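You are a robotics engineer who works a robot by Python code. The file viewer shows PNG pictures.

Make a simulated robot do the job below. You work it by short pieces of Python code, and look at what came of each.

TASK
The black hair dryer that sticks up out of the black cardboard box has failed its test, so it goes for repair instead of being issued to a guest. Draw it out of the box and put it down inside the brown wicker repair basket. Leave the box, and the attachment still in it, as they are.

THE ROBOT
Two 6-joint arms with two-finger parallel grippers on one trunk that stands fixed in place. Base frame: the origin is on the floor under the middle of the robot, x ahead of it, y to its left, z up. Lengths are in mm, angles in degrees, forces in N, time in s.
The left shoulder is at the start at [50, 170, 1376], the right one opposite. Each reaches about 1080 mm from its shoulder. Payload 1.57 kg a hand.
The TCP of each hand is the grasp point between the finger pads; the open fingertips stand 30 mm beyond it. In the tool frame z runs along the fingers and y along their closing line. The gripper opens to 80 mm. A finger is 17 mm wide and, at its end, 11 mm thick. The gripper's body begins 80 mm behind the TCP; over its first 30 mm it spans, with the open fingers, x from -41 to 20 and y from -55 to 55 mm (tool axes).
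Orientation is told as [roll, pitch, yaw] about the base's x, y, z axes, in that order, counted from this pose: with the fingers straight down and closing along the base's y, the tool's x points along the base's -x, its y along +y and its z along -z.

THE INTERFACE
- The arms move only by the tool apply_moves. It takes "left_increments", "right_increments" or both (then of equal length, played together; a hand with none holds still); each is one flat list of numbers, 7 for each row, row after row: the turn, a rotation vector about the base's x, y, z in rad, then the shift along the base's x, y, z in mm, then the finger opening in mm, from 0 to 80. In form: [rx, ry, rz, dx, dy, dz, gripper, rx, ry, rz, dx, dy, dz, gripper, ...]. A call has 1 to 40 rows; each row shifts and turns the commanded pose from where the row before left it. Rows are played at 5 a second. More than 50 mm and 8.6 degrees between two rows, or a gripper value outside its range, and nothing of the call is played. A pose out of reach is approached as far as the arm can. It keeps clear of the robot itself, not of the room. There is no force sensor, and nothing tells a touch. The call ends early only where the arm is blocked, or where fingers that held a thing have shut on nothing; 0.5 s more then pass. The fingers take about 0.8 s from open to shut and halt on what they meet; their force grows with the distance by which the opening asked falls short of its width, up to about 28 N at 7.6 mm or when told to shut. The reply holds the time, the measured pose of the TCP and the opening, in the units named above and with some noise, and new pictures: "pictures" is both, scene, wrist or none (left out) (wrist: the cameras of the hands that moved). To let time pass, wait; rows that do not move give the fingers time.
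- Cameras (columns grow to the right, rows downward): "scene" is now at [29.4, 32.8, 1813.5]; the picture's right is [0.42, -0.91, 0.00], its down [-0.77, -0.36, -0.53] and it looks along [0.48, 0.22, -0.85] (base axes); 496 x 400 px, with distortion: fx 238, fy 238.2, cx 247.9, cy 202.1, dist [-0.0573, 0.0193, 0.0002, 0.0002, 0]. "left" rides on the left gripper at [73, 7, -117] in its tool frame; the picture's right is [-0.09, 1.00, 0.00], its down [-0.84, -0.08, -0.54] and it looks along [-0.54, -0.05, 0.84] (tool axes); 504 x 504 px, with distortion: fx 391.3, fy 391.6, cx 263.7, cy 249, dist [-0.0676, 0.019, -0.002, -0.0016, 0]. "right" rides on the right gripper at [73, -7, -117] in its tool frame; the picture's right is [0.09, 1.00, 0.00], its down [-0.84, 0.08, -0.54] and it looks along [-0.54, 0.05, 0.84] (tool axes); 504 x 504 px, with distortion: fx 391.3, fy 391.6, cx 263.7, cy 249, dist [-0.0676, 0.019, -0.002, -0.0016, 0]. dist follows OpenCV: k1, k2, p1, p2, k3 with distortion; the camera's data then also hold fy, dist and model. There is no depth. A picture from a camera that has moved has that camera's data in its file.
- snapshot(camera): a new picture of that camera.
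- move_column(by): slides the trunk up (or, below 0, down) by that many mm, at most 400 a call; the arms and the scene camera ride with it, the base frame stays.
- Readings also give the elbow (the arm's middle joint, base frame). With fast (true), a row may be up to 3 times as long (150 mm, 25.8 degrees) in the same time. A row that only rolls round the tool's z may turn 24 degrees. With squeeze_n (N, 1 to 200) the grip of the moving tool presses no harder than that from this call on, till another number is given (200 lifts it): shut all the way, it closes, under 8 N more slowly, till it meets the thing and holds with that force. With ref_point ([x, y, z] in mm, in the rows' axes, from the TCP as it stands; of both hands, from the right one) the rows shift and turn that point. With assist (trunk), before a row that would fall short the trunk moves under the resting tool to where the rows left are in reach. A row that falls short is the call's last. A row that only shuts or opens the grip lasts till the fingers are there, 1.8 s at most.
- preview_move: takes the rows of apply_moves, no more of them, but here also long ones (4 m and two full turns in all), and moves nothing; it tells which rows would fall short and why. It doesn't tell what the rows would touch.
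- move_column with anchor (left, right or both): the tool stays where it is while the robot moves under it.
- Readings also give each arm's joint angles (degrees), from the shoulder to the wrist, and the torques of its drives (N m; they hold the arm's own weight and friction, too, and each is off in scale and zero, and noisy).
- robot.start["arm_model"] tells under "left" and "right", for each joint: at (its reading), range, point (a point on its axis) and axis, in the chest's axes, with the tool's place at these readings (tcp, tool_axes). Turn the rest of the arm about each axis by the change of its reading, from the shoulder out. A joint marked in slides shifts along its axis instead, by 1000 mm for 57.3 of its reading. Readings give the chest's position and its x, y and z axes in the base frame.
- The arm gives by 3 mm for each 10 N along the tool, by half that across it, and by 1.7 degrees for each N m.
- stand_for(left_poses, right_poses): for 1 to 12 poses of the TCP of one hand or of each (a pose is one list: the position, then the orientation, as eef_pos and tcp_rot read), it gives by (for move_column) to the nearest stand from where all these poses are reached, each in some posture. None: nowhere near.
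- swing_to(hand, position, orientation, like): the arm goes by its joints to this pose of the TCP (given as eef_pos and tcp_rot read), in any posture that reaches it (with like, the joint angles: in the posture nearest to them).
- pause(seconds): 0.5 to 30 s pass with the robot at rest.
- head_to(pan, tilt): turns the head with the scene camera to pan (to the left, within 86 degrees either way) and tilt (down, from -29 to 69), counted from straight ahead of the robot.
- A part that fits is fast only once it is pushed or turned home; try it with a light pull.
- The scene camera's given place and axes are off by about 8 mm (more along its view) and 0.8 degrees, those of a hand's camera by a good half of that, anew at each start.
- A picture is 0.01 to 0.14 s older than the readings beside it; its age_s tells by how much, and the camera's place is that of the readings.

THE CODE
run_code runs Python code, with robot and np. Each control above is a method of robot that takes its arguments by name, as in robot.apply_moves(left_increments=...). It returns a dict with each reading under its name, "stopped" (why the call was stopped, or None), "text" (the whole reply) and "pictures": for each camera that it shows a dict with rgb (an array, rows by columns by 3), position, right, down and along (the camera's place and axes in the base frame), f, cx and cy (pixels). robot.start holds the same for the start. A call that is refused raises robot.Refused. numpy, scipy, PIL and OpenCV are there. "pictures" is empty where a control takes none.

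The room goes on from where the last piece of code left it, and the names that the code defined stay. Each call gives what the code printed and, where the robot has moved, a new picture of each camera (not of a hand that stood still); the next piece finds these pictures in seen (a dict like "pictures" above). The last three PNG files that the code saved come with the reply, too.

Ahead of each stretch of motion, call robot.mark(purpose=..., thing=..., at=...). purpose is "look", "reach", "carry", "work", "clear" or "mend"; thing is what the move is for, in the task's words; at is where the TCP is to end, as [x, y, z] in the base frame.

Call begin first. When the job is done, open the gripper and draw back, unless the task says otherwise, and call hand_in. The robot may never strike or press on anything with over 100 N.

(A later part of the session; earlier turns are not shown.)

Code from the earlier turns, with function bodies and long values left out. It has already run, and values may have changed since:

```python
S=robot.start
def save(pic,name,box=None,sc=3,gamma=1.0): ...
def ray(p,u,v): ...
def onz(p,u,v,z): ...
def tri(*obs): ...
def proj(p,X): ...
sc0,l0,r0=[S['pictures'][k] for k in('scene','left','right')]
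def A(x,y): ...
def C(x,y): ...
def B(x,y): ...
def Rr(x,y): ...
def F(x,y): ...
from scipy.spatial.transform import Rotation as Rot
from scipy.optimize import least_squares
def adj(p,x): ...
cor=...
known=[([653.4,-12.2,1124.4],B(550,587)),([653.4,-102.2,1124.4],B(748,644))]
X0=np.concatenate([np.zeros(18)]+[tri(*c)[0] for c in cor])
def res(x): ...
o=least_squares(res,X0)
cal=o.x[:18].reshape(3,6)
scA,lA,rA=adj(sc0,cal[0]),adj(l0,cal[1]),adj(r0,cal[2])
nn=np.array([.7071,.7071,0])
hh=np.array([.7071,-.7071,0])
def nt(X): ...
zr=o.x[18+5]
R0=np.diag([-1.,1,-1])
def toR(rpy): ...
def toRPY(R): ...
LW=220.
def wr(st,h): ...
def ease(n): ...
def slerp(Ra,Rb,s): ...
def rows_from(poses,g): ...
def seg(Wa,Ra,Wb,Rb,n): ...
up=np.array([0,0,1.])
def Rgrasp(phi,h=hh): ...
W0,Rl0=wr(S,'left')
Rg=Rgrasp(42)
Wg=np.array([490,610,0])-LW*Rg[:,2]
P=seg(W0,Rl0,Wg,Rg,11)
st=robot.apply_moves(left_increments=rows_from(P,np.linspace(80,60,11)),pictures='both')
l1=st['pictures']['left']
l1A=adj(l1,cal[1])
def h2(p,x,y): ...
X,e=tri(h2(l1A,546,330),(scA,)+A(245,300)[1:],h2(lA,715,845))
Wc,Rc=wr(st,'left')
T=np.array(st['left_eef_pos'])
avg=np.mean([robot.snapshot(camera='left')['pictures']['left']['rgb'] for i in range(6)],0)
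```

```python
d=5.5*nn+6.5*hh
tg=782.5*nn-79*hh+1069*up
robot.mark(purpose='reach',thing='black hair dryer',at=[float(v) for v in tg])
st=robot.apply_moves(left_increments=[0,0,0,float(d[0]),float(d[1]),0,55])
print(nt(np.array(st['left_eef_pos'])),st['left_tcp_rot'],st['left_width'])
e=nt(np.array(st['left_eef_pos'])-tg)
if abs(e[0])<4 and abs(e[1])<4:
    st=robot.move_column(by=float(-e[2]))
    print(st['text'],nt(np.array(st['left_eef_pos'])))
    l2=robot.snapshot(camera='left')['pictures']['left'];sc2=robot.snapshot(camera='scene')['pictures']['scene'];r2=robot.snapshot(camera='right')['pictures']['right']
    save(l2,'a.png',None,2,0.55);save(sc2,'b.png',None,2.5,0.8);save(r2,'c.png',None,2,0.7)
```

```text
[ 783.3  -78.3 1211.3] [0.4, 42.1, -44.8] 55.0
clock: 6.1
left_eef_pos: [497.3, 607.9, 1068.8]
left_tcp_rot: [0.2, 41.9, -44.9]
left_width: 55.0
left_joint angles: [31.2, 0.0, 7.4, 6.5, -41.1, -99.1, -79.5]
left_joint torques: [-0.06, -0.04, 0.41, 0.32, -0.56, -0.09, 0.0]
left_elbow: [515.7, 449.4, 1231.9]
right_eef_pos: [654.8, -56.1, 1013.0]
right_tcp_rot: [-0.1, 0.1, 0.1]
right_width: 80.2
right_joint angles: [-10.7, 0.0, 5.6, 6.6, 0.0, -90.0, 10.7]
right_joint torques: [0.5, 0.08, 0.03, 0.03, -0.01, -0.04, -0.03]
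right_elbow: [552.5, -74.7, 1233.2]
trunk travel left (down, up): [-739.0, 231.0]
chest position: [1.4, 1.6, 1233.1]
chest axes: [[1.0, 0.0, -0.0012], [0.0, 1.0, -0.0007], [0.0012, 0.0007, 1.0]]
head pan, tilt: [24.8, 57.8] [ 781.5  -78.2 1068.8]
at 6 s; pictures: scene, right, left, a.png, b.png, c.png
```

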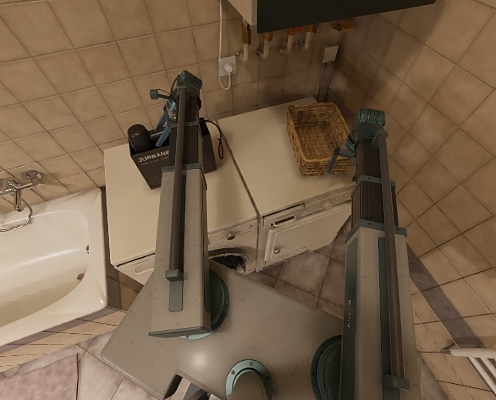

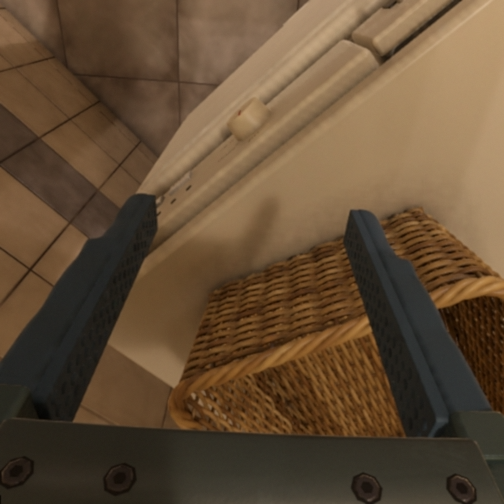

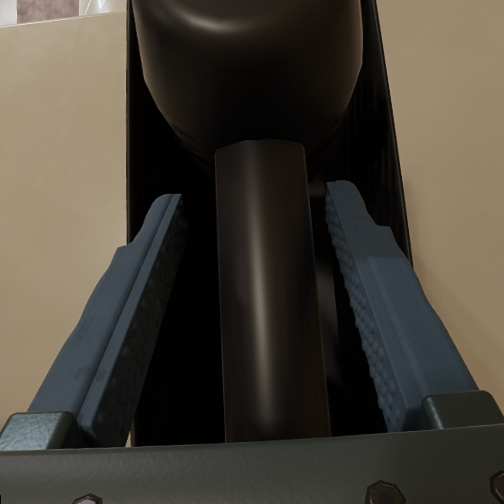

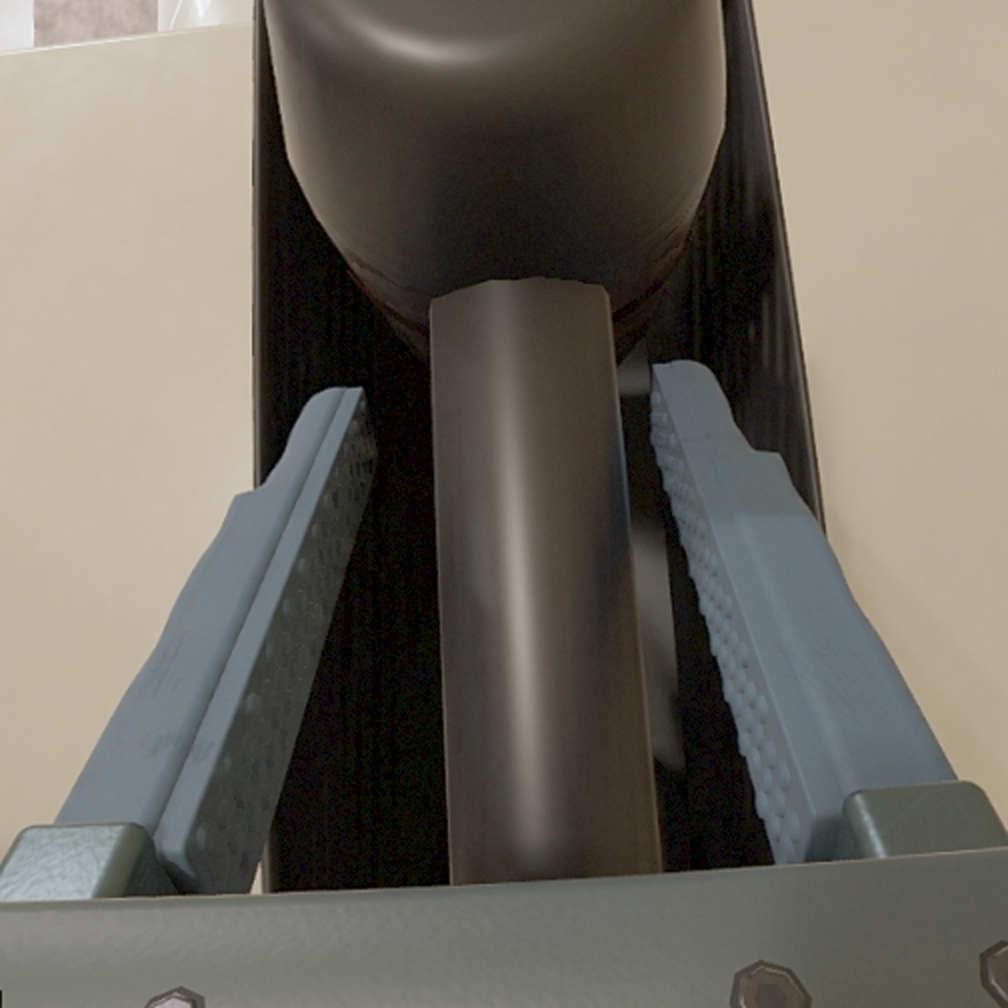

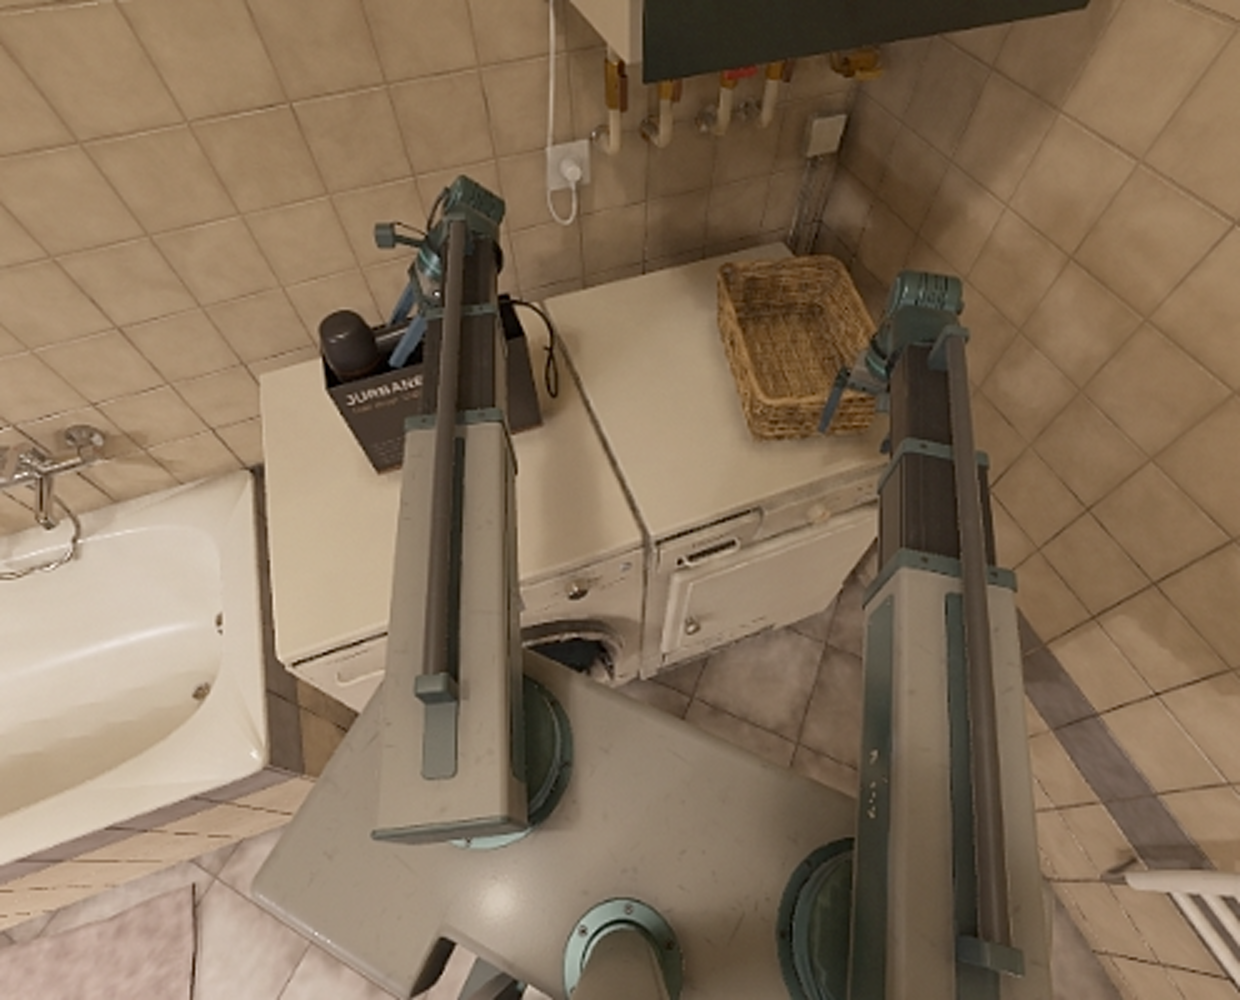

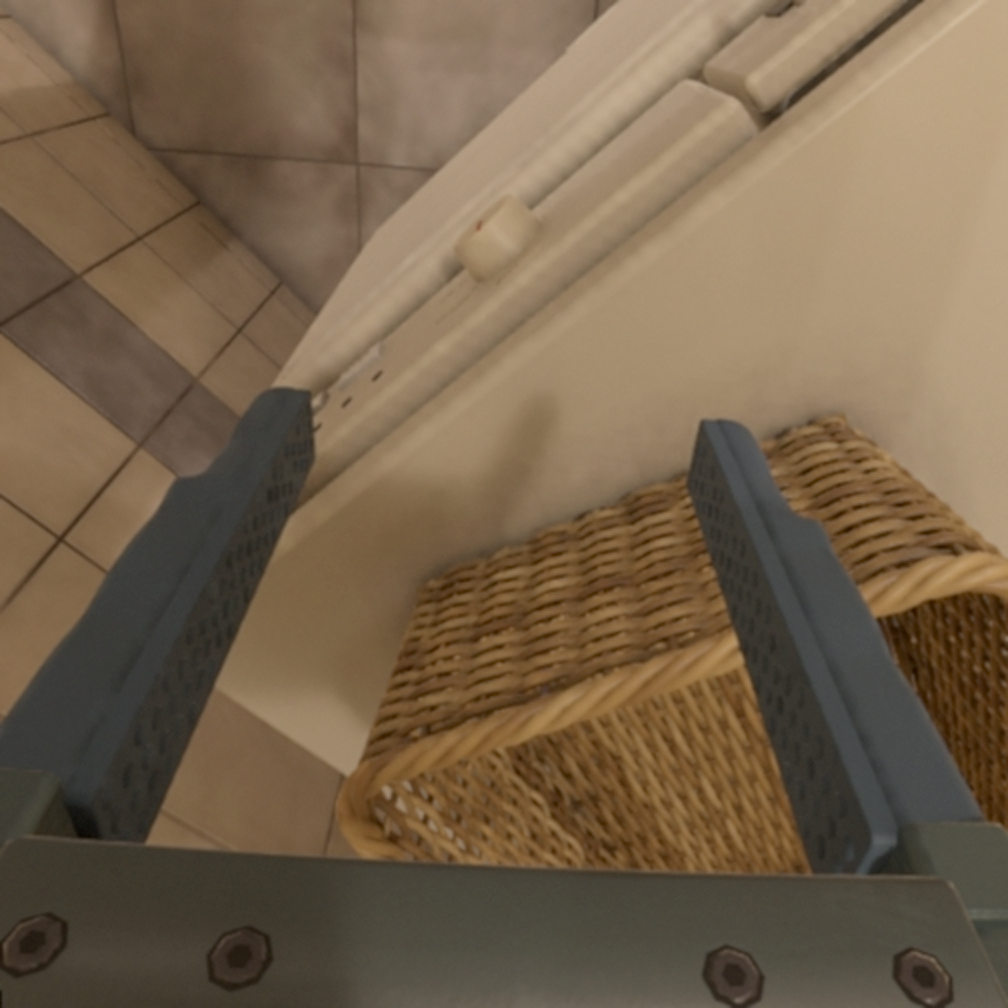

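```python
sc2A,l2A,r2A=adj(sc2,cal[0]),adj(l2,cal[1]),adj(r2,cal[2])
def f25(p,x,y): return (p,(x+.5)/2.5-.5,(y+.5)/2.5-.5)
for nm,ob in dict(hl=[h2(l1A,508,484),h2(l2A,430,302)],hr=[h2(l1A,602,478),h2(l2A,609,290)],
   cab=[f25(scA,642,213),f25(sc2A,643,83)],cabR=[f25(scA,1020,133),f25(sc2A,1087,8)],
   cordtip=[(scA,)+A(832,462)[1:],f25(sc2A,553,398)],knot=[(scA,)+A(825,312)[1:],f25(sc2A,551,349)],
   sock=[f25(scA,576,238),f25(sc2A,571,171)]).items():
    X,e=tri(*ob);print(nm,X,nt(X),e)
for nm,ob in dict(bl=[h2(rA,755,306),h2(r2A,842,415)],br=[h2(rA,445,441),h2(r2A,422,582)],rr=[h2(rA,405,560),h2(r2A,357,805)],
    farL=[(scA,)+B(205,240)[1:],f25(sc2A,724,267)],farR=[(scA,)+B(525,212)[1:],f25(sc2A,833,259)],nearL=[(scA,)+B(315,655)[1:],f25(sc2A,760,401),h2(rA,855,380)],
    rad=[f25(scA,1075,873),f25(sc2A,1127,878)]).items():
    X,e=tri(*ob);print(nm,X,nt(X),e)
for z in(960,975,990):
    print(z,[onz(scA,*B(*q)[1:],z) for q in[(315,655),(698,610),(525,212),(205,240)]],[onz(*h2(rA,*q),z) for q in[(855,380),(405,560)]])
avg=np.mean([robot.snapshot(camera='scene')['pictures']['scene']['rgb'] for i in range(4)],0)
save(avg,'a.png',(120,90,250,200),8,0.6)
save(avg,'b.png',(260,80,390,190),8,0.7)
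```

```text
hl [ 464.   620.  1073.4] [ 766.5 -110.3 1073.4] [1.1, 1.1]
hr [ 487.7  641.7 1075.8] [ 798.6 -108.9 1075.8] [0.2, 0.2]
cab [ 642.9  286.9 1400.8] [ 657.5  251.7 1400.8] [1.3, 1.3]
cabR [1047.6 -119.2 1404.2] [ 656.5  825.  1404.2] [0.1, 0.1]
cordtip [660.8 462.9 828.6] [794.6 139.9 828.6] [0.1, 0.1]
knot [770.9 525.7 832.5] [916.8 173.4 832.5] [0.1, 0.1]
sock [1001.5  580.5 1065. ] [1118.6  297.7 1065. ] [0.1, 0.1]
bl [715.3  85.3 835.3] [566.1 445.5 835.3] [1.4, 1.4]
br [824.1 -89.9 830.8] [519.2 646.3 830.8] [0.5, 0.5]
rr [822.  -98.7 959.7] [511.4 651.  959.7] [0.4, 0.4]
farL [993.  257.8 956.6] [884.4 519.9 956.6] [0.9, 0.9]
farR [1120.7   73.2  948. ] [844.2 740.7 948. ] [0.2, 0.2]
nearL [702.9  92.7 954. ] [562.6 431.5 954. ] [5.2, 3.1, 6.1]
rad [ 382.3 -828.9  421.3] [-315.8  856.4  421.3] [3.2, 3.2]
960 [array([695.8,  87.4, 960. ]), array([ 818.7, -103.6,  960. ]), array([1105.5,   72.8,  960. ]), array([989. , 257.8, 960. ])] [array([705.3,  95.1, 960. ]), array([821.7, -99.1, 960. ])]
975 [array([684.1,  86.4, 975. ]), array([ 804.8, -101.3,  975. ]), array([1086.7,   72. ,  975. ]), array([972.2, 253.8, 975. ])] [array([699.3,  87.6, 975. ]), array([810.1, -97.3, 975. ])]
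990 [array([672.3,  85.4, 990. ]), array([790.9, -98.9, 990. ]), array([1067.8,   71.3,  990. ]), array([955.3, 249.8, 990. ])] [array([693.2,  80. , 990. ]), array([798.4, -95.4, 990. ])]
at 6 s; pictures: a.png, b.png
```

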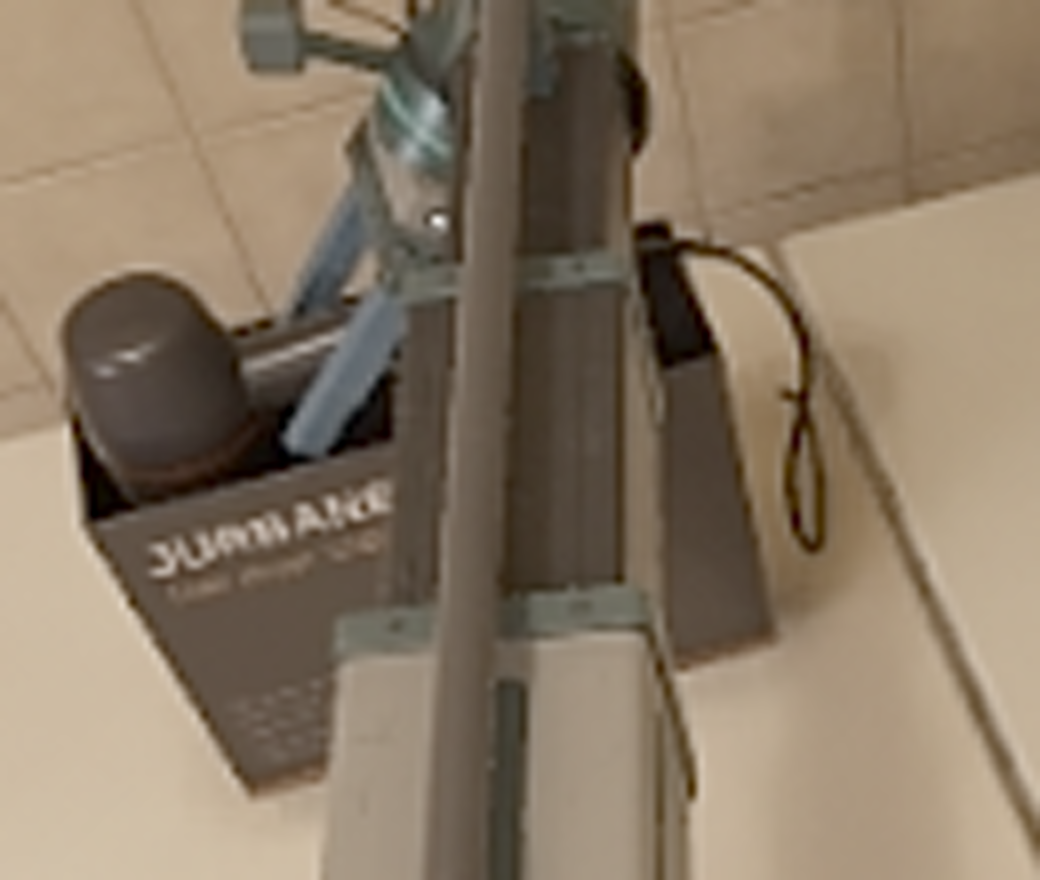

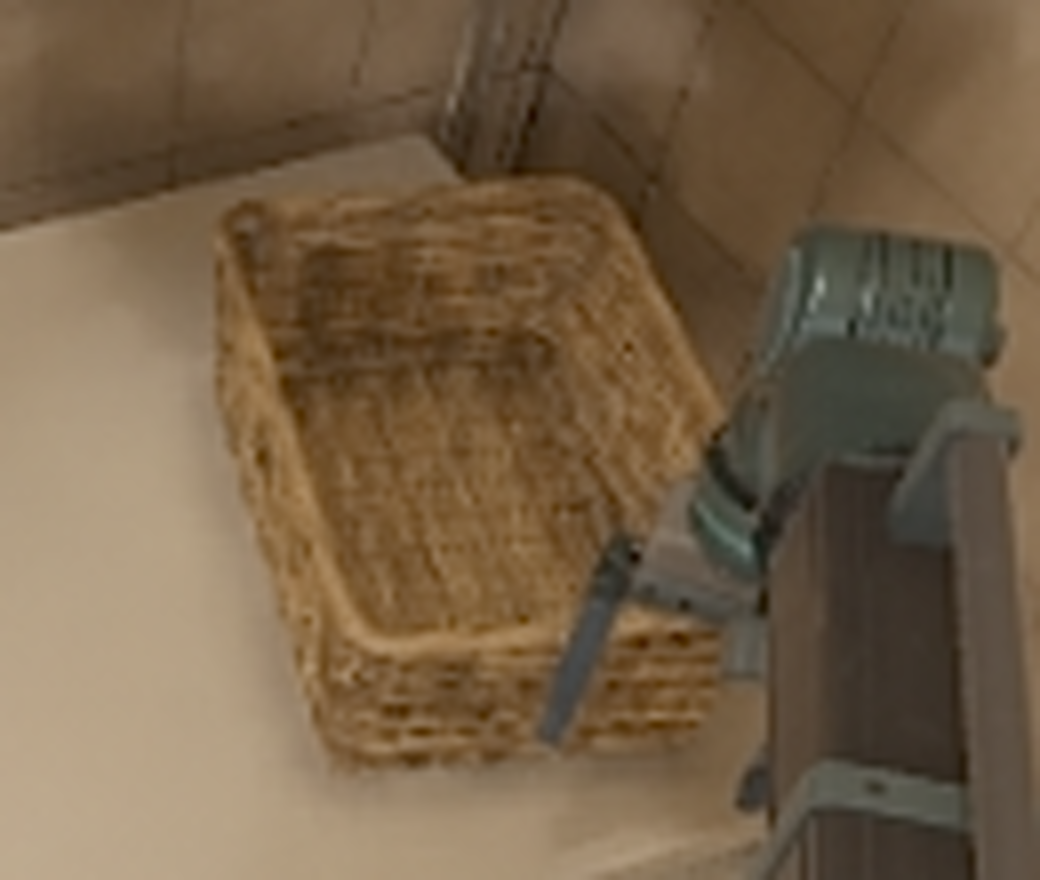

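```python
st=robot.apply_moves(left_increments=[0,0,0,0,0,0,0],pictures='wrist')
print(st['left_width'],st['left_joint torques'],st['left_eef_pos']);l3=st['pictures']['left'];stG=st
if 25<st['left_width']<40:
    robot.mark(purpose='carry',thing='black hair dryer',at=[497,608,1298])
    st=robot.move_column(by=70)
    print(st['text'])
    l4=robot.snapshot(camera='left')['pictures']['left'];sc4=robot.snapshot(camera='scene')['pictures']['scene']
    save(np.hstack([l3['rgb'],l4['rgb']]),'a.png',None,1.5,0.55);save(sc4,'b.png',(120,90,250,200),8,0.6)
```

```text
32.6 [-0.48, -0.05, -0.41, -0.52, -0.62, -0.13, 0.03] [498.3, 608.6, 1068.6]
clock: 8.5
left_eef_pos: [498.3, 608.6, 1138.1]
left_tcp_rot: [0.1, 41.7, -45.0]
left_width: 32.6
left_joint angles: [31.2, 0.0, 7.5, 6.5, -40.9, -98.9, -79.5]
left_joint torques: [-0.34, -0.04, 0.08, -0.02, -1.48, -0.33, 0.01]
left_elbow: [514.1, 451.6, 1302.4]
right_eef_pos: [653.8, -53.7, 1082.4]
right_tcp_rot: [-0.1, 0.1, 0.1]
right_width: 80.2
right_joint angles: [-10.6, 0.0, 5.6, 6.6, 0.0, -90.0, 10.7]
right_joint torques: [-0.2, 0.08, -0.08, -0.52, 0.0, -0.02, 0.0]
right_elbow: [554.5, -73.1, 1302.9]
trunk travel left (down, up): [-809.0, 161.0]
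chest position: [2.6, 0.3, 1303.0]
chest axes: [[1.0, 0.0, -0.0017], [0.0, 1.0, -0.001], [0.0017, 0.001, 1.0]]
head pan, tilt: [24.8, 57.8]
at 9 s; pictures: scene, right, left, a.png, b.png
```

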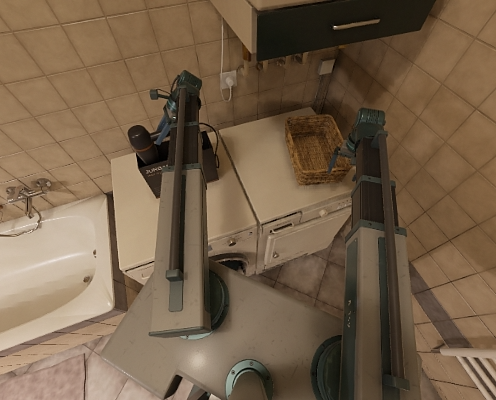

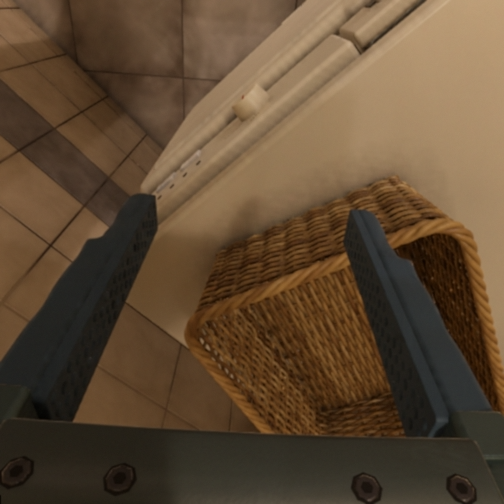

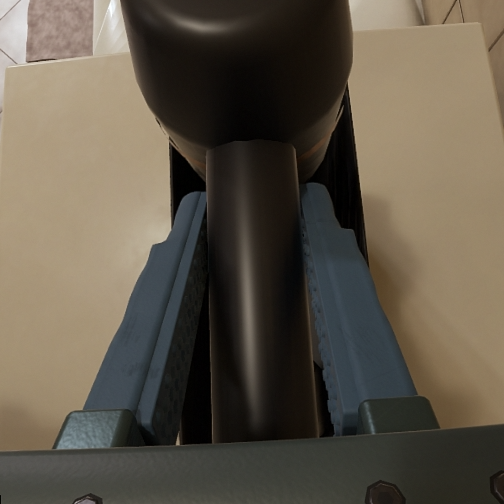

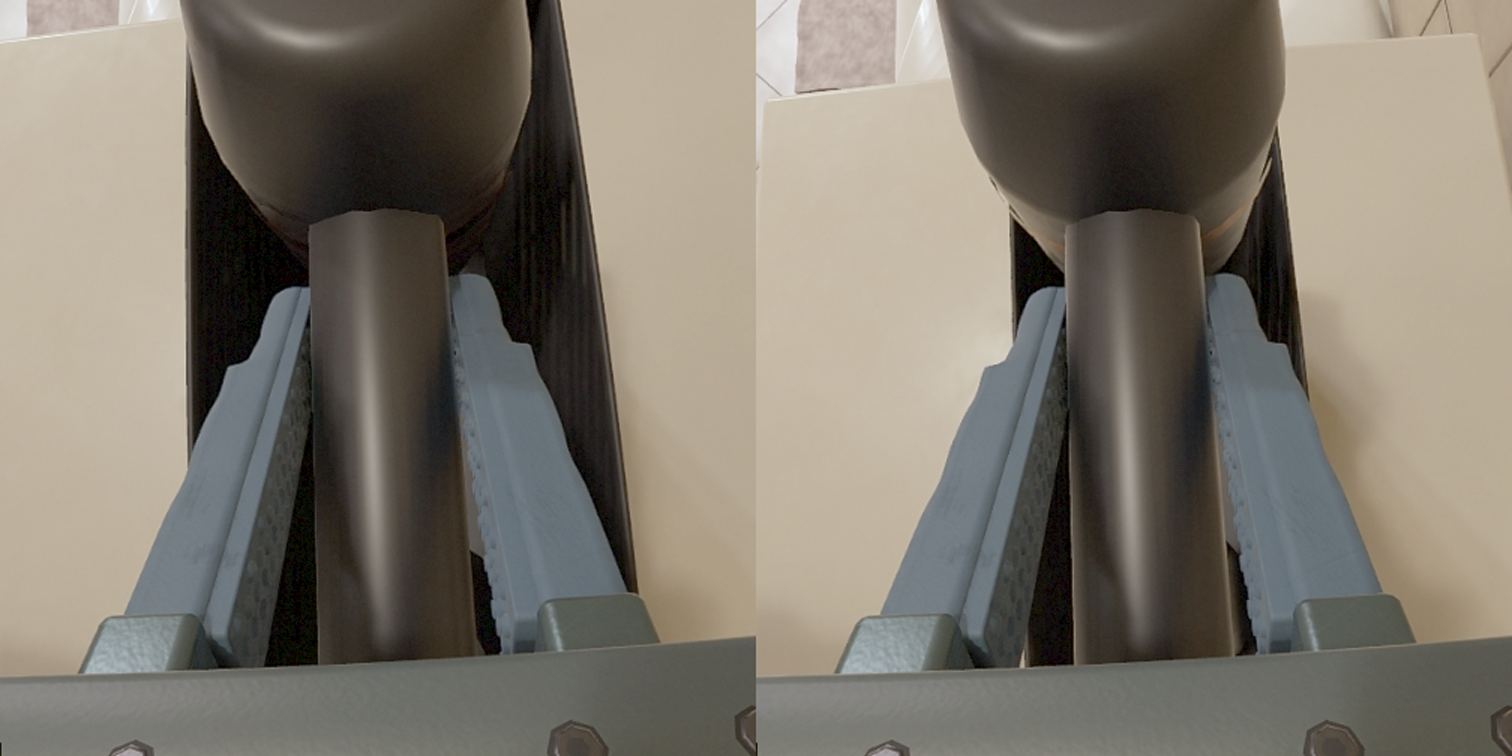

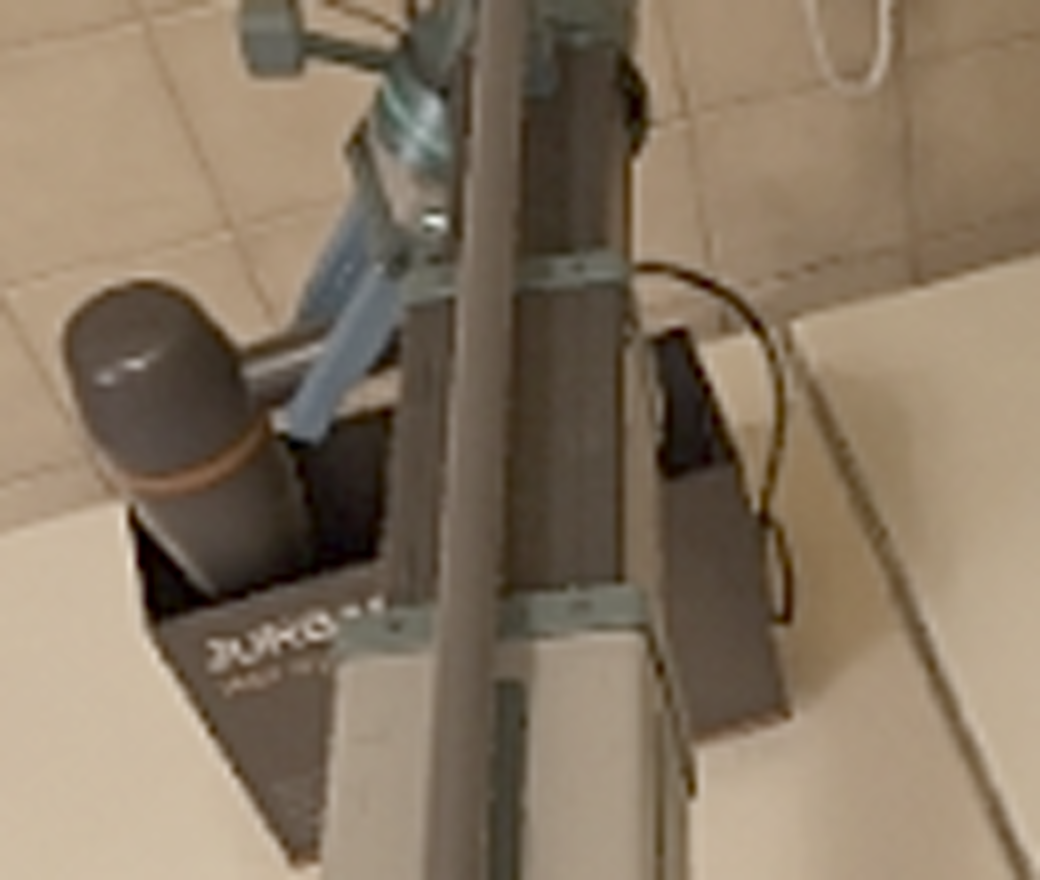

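```python
st=robot.move_column(by=159)
print(st['text'])
def snap(c,n=3):
    ps=[robot.snapshot(camera=c)['pictures'][c] for i in range(n)]
    p=dict(ps[-1]);p['rgb']=np.mean([q['rgb'] for q in ps],0);return p
l5=snap('left',1);sc5=snap('scene',1)
save(l5,'a.png',None,1.5,0.55);save(sc5,'b.png',(115,100,255,220),8,0.6)
```

```text
clock: 10.9
left_eef_pos: [498.0, 607.7, 1297.1]
left_tcp_rot: [0.2, 41.8, -45.0]
left_width: 32.6
left_joint angles: [31.2, 0.0, 7.4, 6.4, -41.0, -99.0, -79.5]
left_joint torques: [-0.63, -0.03, 0.63, 0.15, -1.43, -0.32, 0.01]
left_elbow: [516.1, 452.8, 1464.0]
right_eef_pos: [653.5, -56.3, 1241.3]
right_tcp_rot: [-0.1, 0.1, 0.1]
right_width: 80.2
right_joint angles: [-10.6, 0.0, 5.6, 6.6, -0.1, -90.0, 10.6]
right_joint torques: [0.44, 0.07, -0.12, 0.06, -0.01, -0.01, -0.01]
right_elbow: [552.6, -74.6, 1465.9]
trunk travel left (down, up): [-968.0, 2.0]
chest position: [2.3, 2.9, 1462.5]
chest axes: [[1.0, 0.0, -0.0012], [0.0, 1.0, -0.0009], [0.0012, 0.0009, 1.0]]
head pan, tilt: [24.8, 57.8]
at 11 s; pictures: scene, right, left, a.png, b.png
```

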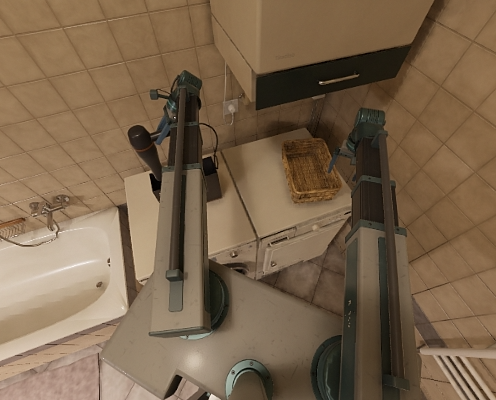

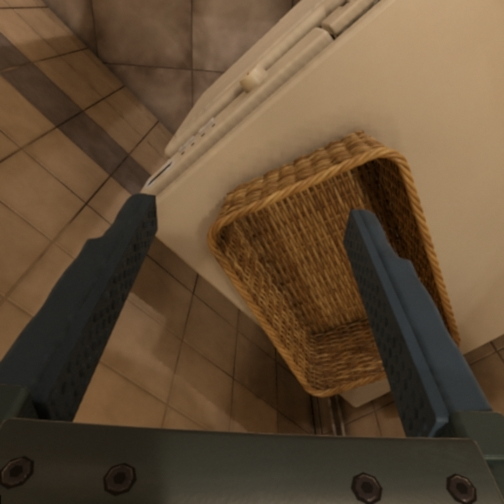

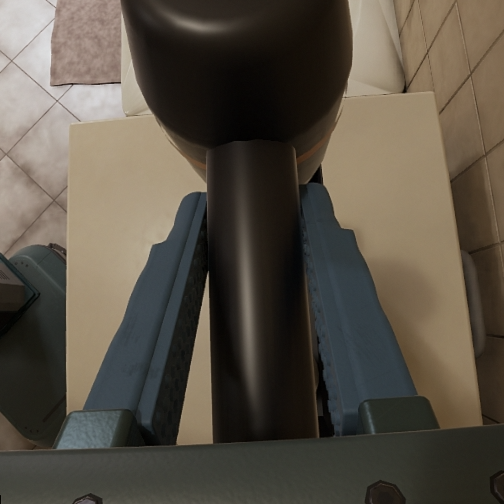

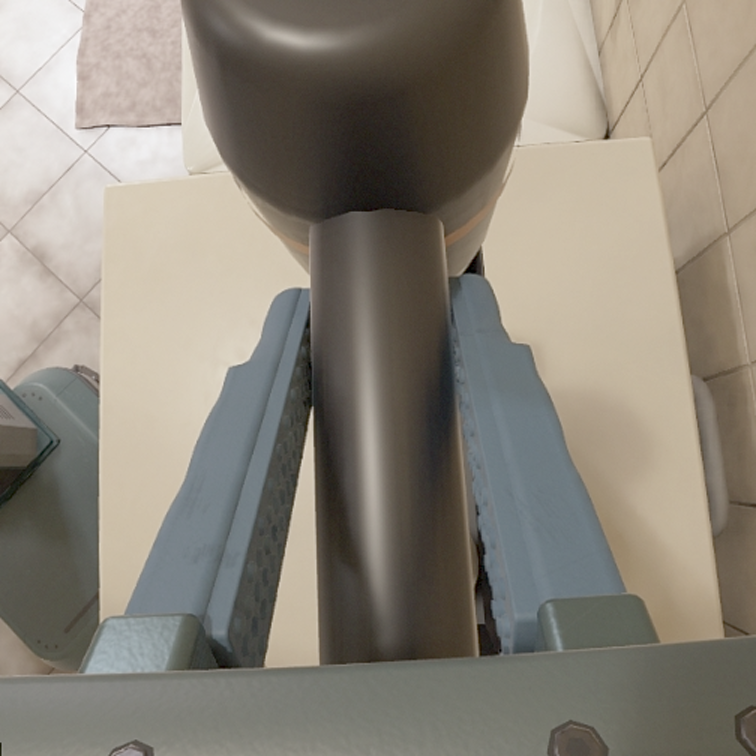

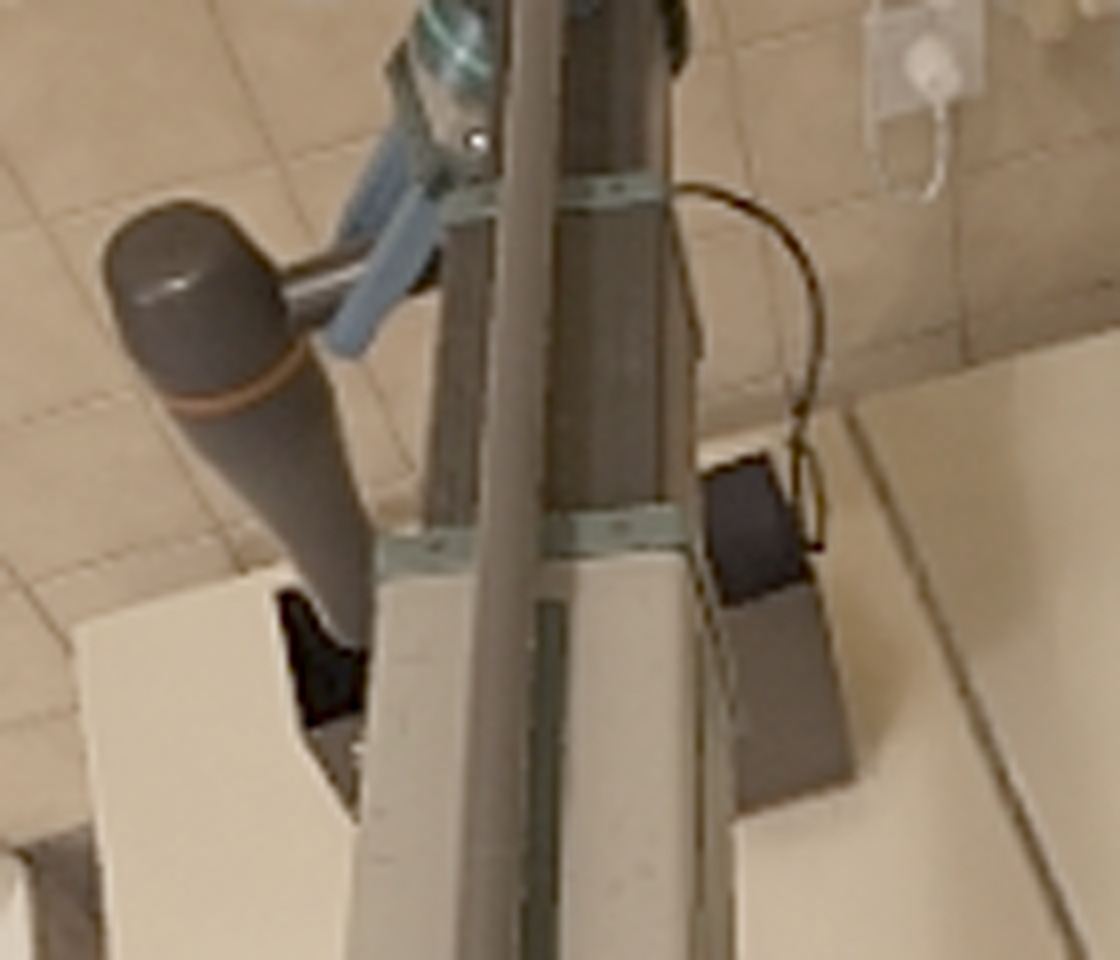

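```python
r5=seen['right'];r5A=adj(r5,cal[2]);sc5A=adj(sc5,cal[0]);st5=st
def onn(p,u,v,n):
    o_,d=ray(p,u,v);return o_+d*(n-o_@nn)/(d@nn)
def E(x,y): return (sc5A,115+(x+.5)/8-.5,100+(y+.5)/8-.5)
print('nozzle front',[nt(onn(*E(362,650),n)) for n in(757,765)])
print('nozzle sides',[nt(onn(*E(*q),782)) for q in[(320,620),(280,540),(362,515),(200,445),(330,400)]])
print('lead');
for q in[(672,188),(740,203),(790,245),(818,315),(810,385),(797,440),(822,500),(815,550)]: print(nt(onn(*E(*q),782)))
print('box rim',[nt(onz(*E(*q),1058)) for q in[(303,733),(812,577),(768,450),(277,590)]])
save(r5,'a.png',(190,110,480,420),3.5,0.7)
```

```text
nozzle front [array([ 757. , -151.1, 1071.3]), array([ 765. , -152.7, 1062. ])]
nozzle sides [array([ 782. , -168.9, 1076. ]), array([ 782. , -167.4, 1143.8]), array([ 782. , -123.7, 1145.3]), array([ 782. , -179.7, 1220.9]), array([ 782. , -113.9, 1227. ])]
lead
[ 782.    72.1 1299.7]
[ 782.   102.7 1281.3]
[ 782.   123.7 1248.3]
[ 782.   132.5 1198.1]
[ 782.   122.4 1150.4]
[ 782.   110.2 1111.7]
[ 782.   118.6 1057.7]
[ 782.   109.5 1016.1]
box rim [array([ 723.7, -193.1, 1058. ]), array([ 728.7,   96.9, 1058. ]), array([ 830.7,   99.6, 1058. ]), array([ 828.8, -192.6, 1058. ])]
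at 11 s; pictures: a.png
```

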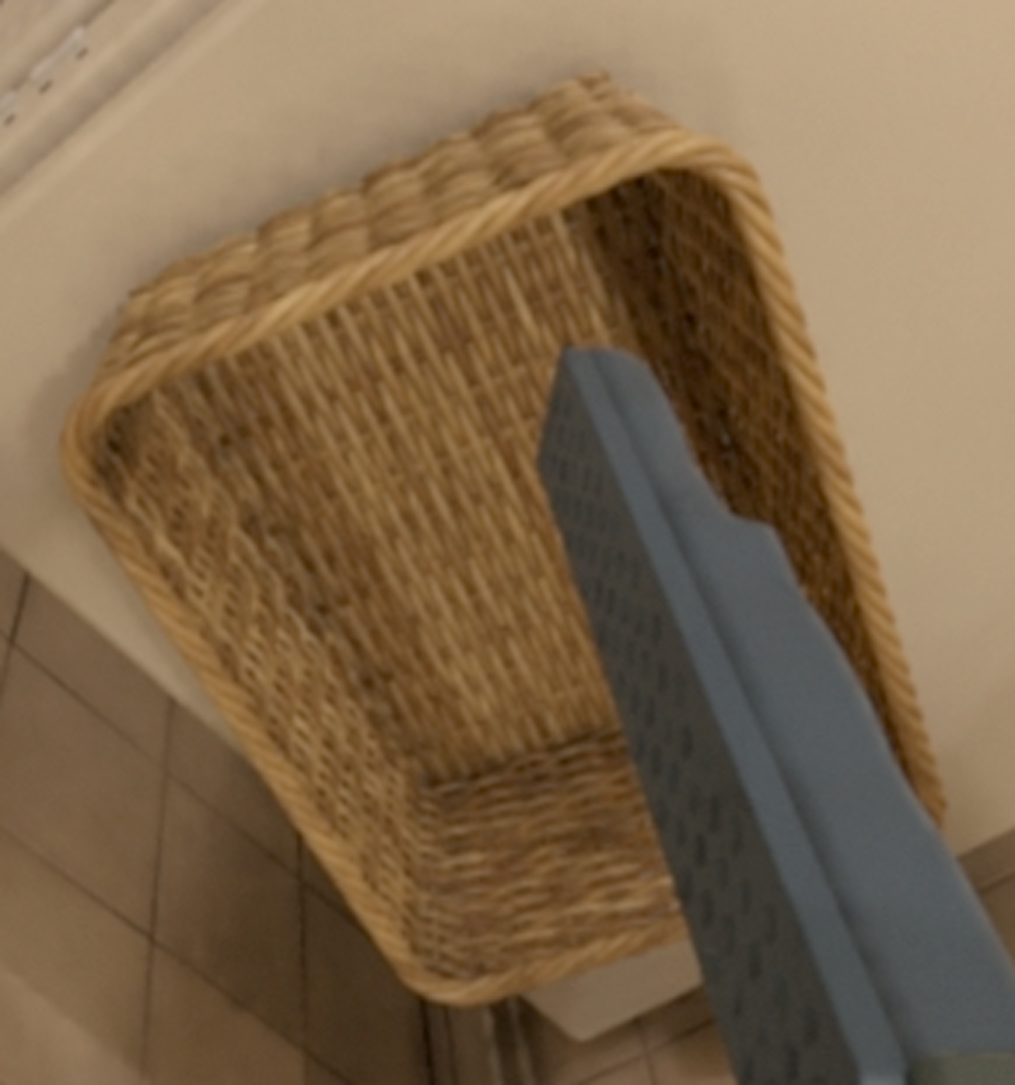

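```python
def G(x,y): return (r5A,190+(x+.5)/3.5-.5,110+(y+.5)/3.5-.5)
for nm,ob in dict(bl=[h2(rA,755,306),h2(r2A,842,415),G(603,74)],br=[h2(rA,445,441),h2(r2A,422,582),G(128,294)],rr=[h2(rA,405,560),h2(r2A,357,805),G(80,440)]).items():
    X,e=tri(*ob);print(nm,X,e)
# rim centre line samples: side id 0 near,1 left,2 far,3 right
obs=[(0,G(200,352)),(0,G(400,258)),(0,G(580,178)),(1,G(775,280)),(1,G(835,480)),(1,G(905,710)),(2,G(560,968)),(2,G(660,935)),(3,G(130,560)),(3,G(240,720)),(3,G(370,915)),
 (0,h2(rA,520,488)),(0,h2(rA,650,433)),(0,h2(rA,760,388)),(1,h2(rA,890,480)),(1,h2(rA,940,680)),(3,h2(rA,470,665)),(3,h2(rA,570,800)),
 (0,h2(r2A,480,738)),(0,h2(r2A,680,668)),(0,h2(r2A,900,595)),
 (0,(scA,)+B(450,643)[1:]),(1,(scA,)+B(250,470)[1:]),(2,(scA,)+B(370,220)[1:]),(3,(scA,)+B(585,305)[1:])]
def bres(x):
    L=np.array([np.cos(x[2]),np.sin(x[2]),0]);Sx=np.array([-L[1],L[0],0]);r=[]
    for k,ob in obs:
        X=onz(*ob,x[5])-[x[0],x[1],0]
        r.append([X@L+x[3],X@Sx-x[4],X@L-x[3],X@Sx+x[4]][k]*(.4 if ob[0] is scA else 1))
    return r
o=least_squares(bres,[900,80,.55,170,112,958]);bx=o.x;print(bx,np.degrees(bx[2]),np.round(o.fun,1))
Lx=np.array([np.cos(bx[2]),np.sin(bx[2]),0]);Sx=np.array([-Lx[1],Lx[0],0]);BC=np.array([bx[0],bx[1],0]);MB=np.stack([Lx,Sx,up],1)
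def ls(X): return (np.array(X)-BC)@MB
for z in (835,843,850):
    print(z,'outer bottom',[ls(onz(*q,z)) for q in(G(603,74),G(128,294),h2(r2A,842,415),h2(r2A,422,582))],'inner',[ls(onz(*G(*q),z)) for q in[(420,785),(620,735),(625,330),(590,210),(300,600)]])
for z in (835,843,850):
    print(z,[nt(onz(*q,z)) for q in (G(583,1040),f25(scA,770,293),f25(sc2A,780,242),h2(rA,700,95),h2(r2A,765,125),h2(rA,283,537),h2(r2A,218,690),G(0,548))])
print(tri(h2(rA,693,90),h2(r2A,760,124),(r5A,334,38)))
```

```text
bl [715.2  84.8 835.9] [1.1, 1.7, 0.6]
br [829.6 -91.3 823.6] [1.3, 1.3, 1.9]
rr [822.3 -98.8 959.5] [0.5, 0.4, 0.1]
[902.1  79.7   0.6 174.1 118.  959.8] 31.518635658179008 [ 1.2 -0.4 -0.4 -0.7 -0.9 -0.2  0.6 -0.6 -1.4 -0.4 -0.6 -0.4 -0.7 -0.2
  1.2  0.2  1.9  1.6  0.3 -0.6  1.   0.6  1.1 -0.1 -2.8]
835 outer bottom [array([-156.2,  101.5,  835. ]), array([-155.6, -106.5,  835. ]), array([-156.6,  103.8,  835. ]), array([-157.5, -101.4,  835. ])] inner [array([ 159.8, -105.6,  835. ]), array([173.3,   1. , 835. ]), array([-48.3,  74.8, 835. ]), array([-106. ,   78.8,  835. ]), array([  20.2, -110.3,  835. ])]
843 outer bottom [array([-159.1,  100.7,  843. ]), array([-158.5, -104.1,  843. ]), array([-161.8,  102.3,  843. ]), array([-162.7,  -97.3,  843. ])] inner [array([ 152. , -103.3,  843. ]), array([165.3,   1.7, 843. ]), array([-52.9,  74.4, 843. ]), array([-109.7,   78.4,  843. ]), array([  14.6, -107.8,  843. ])]
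850 outer bottom [array([-161.6,   99.9,  850. ]), array([-161.1, -102. ,  850. ]), array([-166.3,  101. ,  850. ]), array([-167.2,  -93.8,  850. ])] inner [array([ 145.3, -101.2,  850. ]), array([158.3,   2.3, 850. ]), array([-56.9,  74. , 850. ]), array([-112.9,   78. ,  850. ]), array([   9.7, -105.7,  850. ])]
835 [array([1072.1,  773.5,  835. ]), array([1061. ,  776.6,  835. ]), array([1065.6,  772.6,  835. ]), array([453.5, 410.6, 835. ]), array([447.2, 411.3, 835. ]), array([501. , 781.9, 835. ]), array([501.1, 780.7, 835. ]), array([575. , 782.3, 835. ])]
843 [array([1061.3,  768.6,  843. ]), array([1052.7,  770.3,  843. ]), array([1055.9,  765.2,  843. ]), array([451.9, 411.4, 843. ]), array([445. , 412.5, 843. ]), array([498.6, 775.8, 843. ]), array([497.5, 771.9, 843. ]), array([571.9, 777.3, 843. ])]
850 [array([1051.9,  764.3,  850. ]), array([1045.4,  764.7,  850. ]), array([1047.3,  758.8,  850. ]), array([450.5, 412.1, 850. ]), array([443.1, 413.4, 850. ]), array([496.4, 770.6, 850. ]), array([494.3, 764.1, 850. ]), array([569.1, 772.9, 850. ])]
(array([610.8,  32.8, 801.9]), [0.5, 0.9, 0.5])
at 11 s; pictures: none, as the robot has not moved
```

```python
TG=782.6*nn-78*hh+1068.6*up;RG=Rgrasp(42)
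def tl(t,z,n=782.6): return (n*nn+t*hh+z*up-TG)@RG
zs=np.array([843,880,915,955,995,1015,1035,1050,1065,1085,1105,1115.]);rs=np.interp(zs,[843,915,995,1035,1065,1085,1105,1115],[21,22,33,40,41,39,33,27])
an=np.linspace(0,2*np.pi,16,endpoint=False)
barrel=np.array([tl(-146.5+r*np.cos(a),z,782.6+r*np.sin(a)) for z,r in zip(zs,rs) for a in an])
handle=np.array([tl(t,1064+(t+110)*.06+17*np.cos(a),782.6+17*np.sin(a)) for t in np.linspace(-110,-5,8) for a in an])
dry=np.vstack([barrel,handle]);O_t=tl(-146.5,1064);HE_t=tl(-5,1070);NZ_t=tl(-146.5,843)
def boxpts(x,y,z,k=6):
    g=np.array(np.meshgrid(np.linspace(*x,k),np.linspace(*y,k),np.linspace(*z,k))).reshape(3,-1).T;return g
def grip_pts(w):
    P=[boxpts((-41,20),(-57,57),(-112,-80)),boxpts((-38,38),(-38,38),(-175,-112)),boxpts((58,105),(-13,27),(-150,-108),4),boxpts((30,80),(-3,17),(-160,-135),4),boxpts((-45,45),(-45,45),(-265,-175),4)]
    for s in(-1,1):
        P+=[boxpts((-8.5,8.5),(s*w/2,s*(w/2+11)),(0,30),3),boxpts((-10,10),(s*w/2,s*(w/2+17)),(-80,0),5)]
    return np.vstack(P)
ZF=848.
def bclear(X,floor=True):
    q=ls(X);z=np.clip(q[:,2],840,960);f=(z-840)/120
    a=np.abs(q[:,0])-(156+18*f)+25;b=np.abs(q[:,1])-(100+18*f)+25
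    d=np.hypot(np.maximum(a,0),np.maximum(b,0))+np.minimum(np.maximum(a,b),0)-25
    c=np.hypot(d,q[:,2]-z)-(4+3*f)
    return np.minimum(c,q[:,2]-ZF) if floor else c
def Rdry(yaw,beta,psi):
    # yaw: heading of the nozzle; beta: barrel from straight down; psi 90 = handle up, <90 leaning left
    y,b_,p=np.radians([yaw,beta,psi]);f=np.array([np.cos(y),np.sin(y),0]);s=np.array([-f[1],f[0],0])
    b=np.sin(b_)*f-np.cos(b_)*up;u=np.cos(b_)*f+np.sin(b_)*up;h=np.sin(p)*u+np.cos(p)*s
    return np.stack([b,h,np.cross(b,h)],1)@np.stack([-up,hh/np.linalg.norm(hh),np.cross(-up,hh/np.linalg.norm(hh))],1).T@RG
yb=np.degrees(bx[2]);gp=grip_pts(33)
for side in(1,):
  for al in(-10,0,10,20,30):
    for psi in(45,55,65,75):
        R=Rdry(yb+side*al,84,90+side*(psi-90));D=(dry-O_t)@R.T;Gp=(gp-O_t)@R.T;z=ZF-D[:,2].min();best=None
        for l in range(-110,-20,4):
            for s in range(-70,40,4):
                O=BC+l*Lx+s*Sx+z*up;cd=bclear(D+O,False).min()
                if cd<8: continue
                cg=bclear(Gp+O).min();scv=min(cg,15)-.2*s
                if best is None or scv>best[0]: best=(scv,l,s,round(cd),round(cg),gp[bclear(Gp+O).argmin()],O-R@O_t-LW*R[:,2])
        print(al,psi,round(z),best and best[1:])
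```

```text
-10 45 892 (-38, -38, 9, -7, array([  89.3,   27. , -122. ]), array([ 692.9,  113.9, 1061.2]))
-10 55 892 (-90, -30, 11, 9, array([  38.,   38., -112.]), array([ 657.3,   67.7, 1085. ]))
-10 65 892 (-90, -30, 11, 21, array([  58.,   27., -108.]), array([ 671.1,   38.1, 1104. ]))
-10 75 892 (-90, -30, 11, 30, array([  58.,   27., -108.]), array([ 685.3,    5.7, 1116.6]))
0 45 892 (-74, -50, 9, -3, array([  20.,   57., -112.]), array([ 656.5,   49.4, 1061.2]))
0 55 892 (-74, -50, 9, 8, array([  20. ,   57. , -105.6]), array([ 673.7,   26.1, 1085. ]))
0 65 892 (-86, -50, 12, 15, array([ 20. ,  57. , -86.4]), array([ 682.2,   -6.9, 1104. ]))
0 75 892 (-94, -50, 8, 24, array([ 20.,  57., -80.]), array([ 695. ,  -40.5, 1116.6]))
10 45 892 (-38, -50, 9, -4, array([  73.7,   13.7, -108. ]), array([ 681.5,   31.2, 1061.2]))
10 55 892 (-90, -50, 10, -4, array([  7.8,  57. , -80. ]), array([ 658.1,  -15.9, 1085. ]))
10 65 892 (-74, -50, 10, 13, array([ 20.,  57., -80.]), array([ 694.8,  -30.6, 1104. ]))
10 75 892 (-90, -50, 10, 21, array([ 20.,  57., -80.]), array([ 705.6,  -64.5, 1116.6]))
20 45 892 (-86, -50, 8, -5, array([-28.8,  57. , -86.4]), array([ 641.4,  -31.3, 1061.2]))
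20 55 892 (-90, -46, 10, 2, array([ 10. ,  33.5, -60. ]), array([ 660.,  -46., 1085.]))
20 65 892 (-90, -50, 8, 12, array([ 20.,  57., -80.]), array([ 688.8,  -68.1, 1104. ]))
20 75 892 (-90, -46, 10, 22, array([ 20.,  57., -80.]), array([ 715.2,  -85.6, 1116.6]))
30 45 892 (-74, -46, 8, -4, array([-41.,  57., -80.]), array([ 656.9,  -58.4, 1061.2]))
30 55 892 (-78, -42, 11, 4, array([ 10. ,  33.5, -60. ]), array([ 677.9,  -68.6, 1085. ]))
30 65 892 (-82, -42, 12, 14, array([ 10. ,  33.5, -60. ]), array([ 704. ,  -84.5, 1104. ]))
30 75 892 (-90, -42, 11, 23, array([ 10. ,  33.5, -60. ]), array([ 728.9, -104.3, 1116.6]))
at 11 s; pictures: none, as the robot has not moved
```

```python
def frn(n,t,z): return n*nn+t*hh+z*up
def sm(x): x=np.clip(x,0,1);return 3*x*x-2*x**3
def bez(C,s): C=np.array(C,float);return (1-s)**3*C[0]+3*s*(1-s)**2*C[1]+3*s*s*(1-s)*C[2]+s**3*C[3]
Wl,Rl=wr(st5,'left');Wr,Rr_=wr(st5,'right');print(nt(Wl),Wr)
N=30;ss=ease(N);zw=Wl[2]
Cp=[Wl,frn(620,85,zw),frn(470,140,zw),frn(450,300,zw)]
R1=Rdry(-25,84,90)
PL=[]
for s in ss:
    u=np.clip((s-.17)/.83,0,1);u=(u*u/.4 if u<.2 else u-.1)/.9
    PL.append((bez(Cp,s),slerp(Rl,R1,u)))
Rr1=toR([0,-35,41]);Wr1=np.array([432,-332,Wr[2]])
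PR=seg(Wr,Rr_,Wr1,Rr1,18)+[(Wr1,Rr1)]*(N-18)
def cabclear(X):
    n,t,z=X@nn,X@hh,X[:,2];return np.sqrt(np.maximum(640-n,0)**2+np.maximum(245-t,0)**2+np.maximum(1400-z,0)**2).min()
def boxclear(X):
    n,t,z=X@nn,X@hh,X[:,2];return np.sqrt(np.maximum(727-n,0)**2+np.maximum(t-100,0)**2+np.maximum(z-1058,0)**2).min()
for W,R in PL[::2]:
    T=W+LW*R[:,2];X=np.vstack([dry,gp])@R.T+T
    print(nt(W),round(np.hypot(W[0]-50,W[1]-170)),nt(T),nt(T+R@NZ_t),round(cabclear(X)),round(boxclear(X)),round(bclear(X).min()))
rl,rr=rows_from(PL,0),rows_from(PR,80)
a=np.reshape(rl,(-1,7));print(np.linalg.norm(a[:,3:6],axis=1).max(),np.degrees(np.linalg.norm(a[:,:3],axis=1).max()),Rr1[:,2]*100)
print(robot.preview_move(left_increments=rl,right_increments=rr)['text'])
```

```text
[ 781.1   69.1 1461.1] [ 653.9  -55.9 1461.3]
[ 781.1   69.1 1461.1] 644 [ 781.8  -77.6 1297.1] [ 782.6 -145.3 1071.3] 112 13 223
[ 765.8   70.7 1461.1] 630 [ 766.6  -75.9 1297.1] [ 767.3 -143.6 1071.3] 111 13 223
[ 743.5   73.6 1461.1] 609 [ 744.3  -73.1 1297.1] [ 745.  -140.8 1071.3] 108 13 223
[ 715.5   78.  1461.1] 583 [ 716.3  -68.6 1297.1] [ 717.  -136.3 1071.3] 103 13 223
[ 683.4   84.6 1461.1] 554 [ 684.1  -60.7 1295.9] [ 685.1 -126.6 1069.5] 97 24 221
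[ 648.7   93.8 1461.1] 525 [ 649.6  -39.8 1286.3] [ 652.6  -89.8 1055.9] 88 53 206
[ 613.3  105.9 1461.1] 496 [ 615.5   -0.6 1268.6] [ 623.4  -16.6 1033.5] 79 83 181
[ 578.9  121.5 1461.1] 471 [ 584.    48.6 1253.6] [ 598.9   72.  1019.4] 71 107 163
[ 547.1  140.4 1461.1] 452 [ 556.6  103.7 1244.4] [ 579.8  165.8 1018.2] 74 138 159
[ 519.2  162.5 1461.1] 440 [ 534.5  162.3 1241.6] [ 566.8  260.6 1029.8] 80 179 168
[ 496.1  187.2 1461.1] 436 [ 518.   221.7 1244.9] [ 559.7  351.6 1052.7] 78 220 113
[ 478.1  213.4 1461.1] 439 [ 507.2  279.2 1253.2] [ 557.8  435.1 1083.7] 87 261 99
[ 465.3  239.7 1461.1] 449 [ 501.2  332.1 1264.7] [ 560.   507.8 1118.9] 94 301 134
[ 457.   264.3 1461.1] 461 [ 499.   377.7 1277.3] [ 564.6  567.5 1153.8] 97 339 171
[ 452.3  285.1 1461.1] 474 [ 499.2  413.8 1288.9] [ 570.   612.7 1184.1] 96 370 204
[ 450.   300.  1461.1] 485 [ 500.3  438.3 1297.6] [ 574.6  642.4 1205.9] 95 392 220
31.384268074113358 5.0628502039891865 [ 43.3  37.6 -81.9]
every row is in reach
at 11 s; pictures: scene
```

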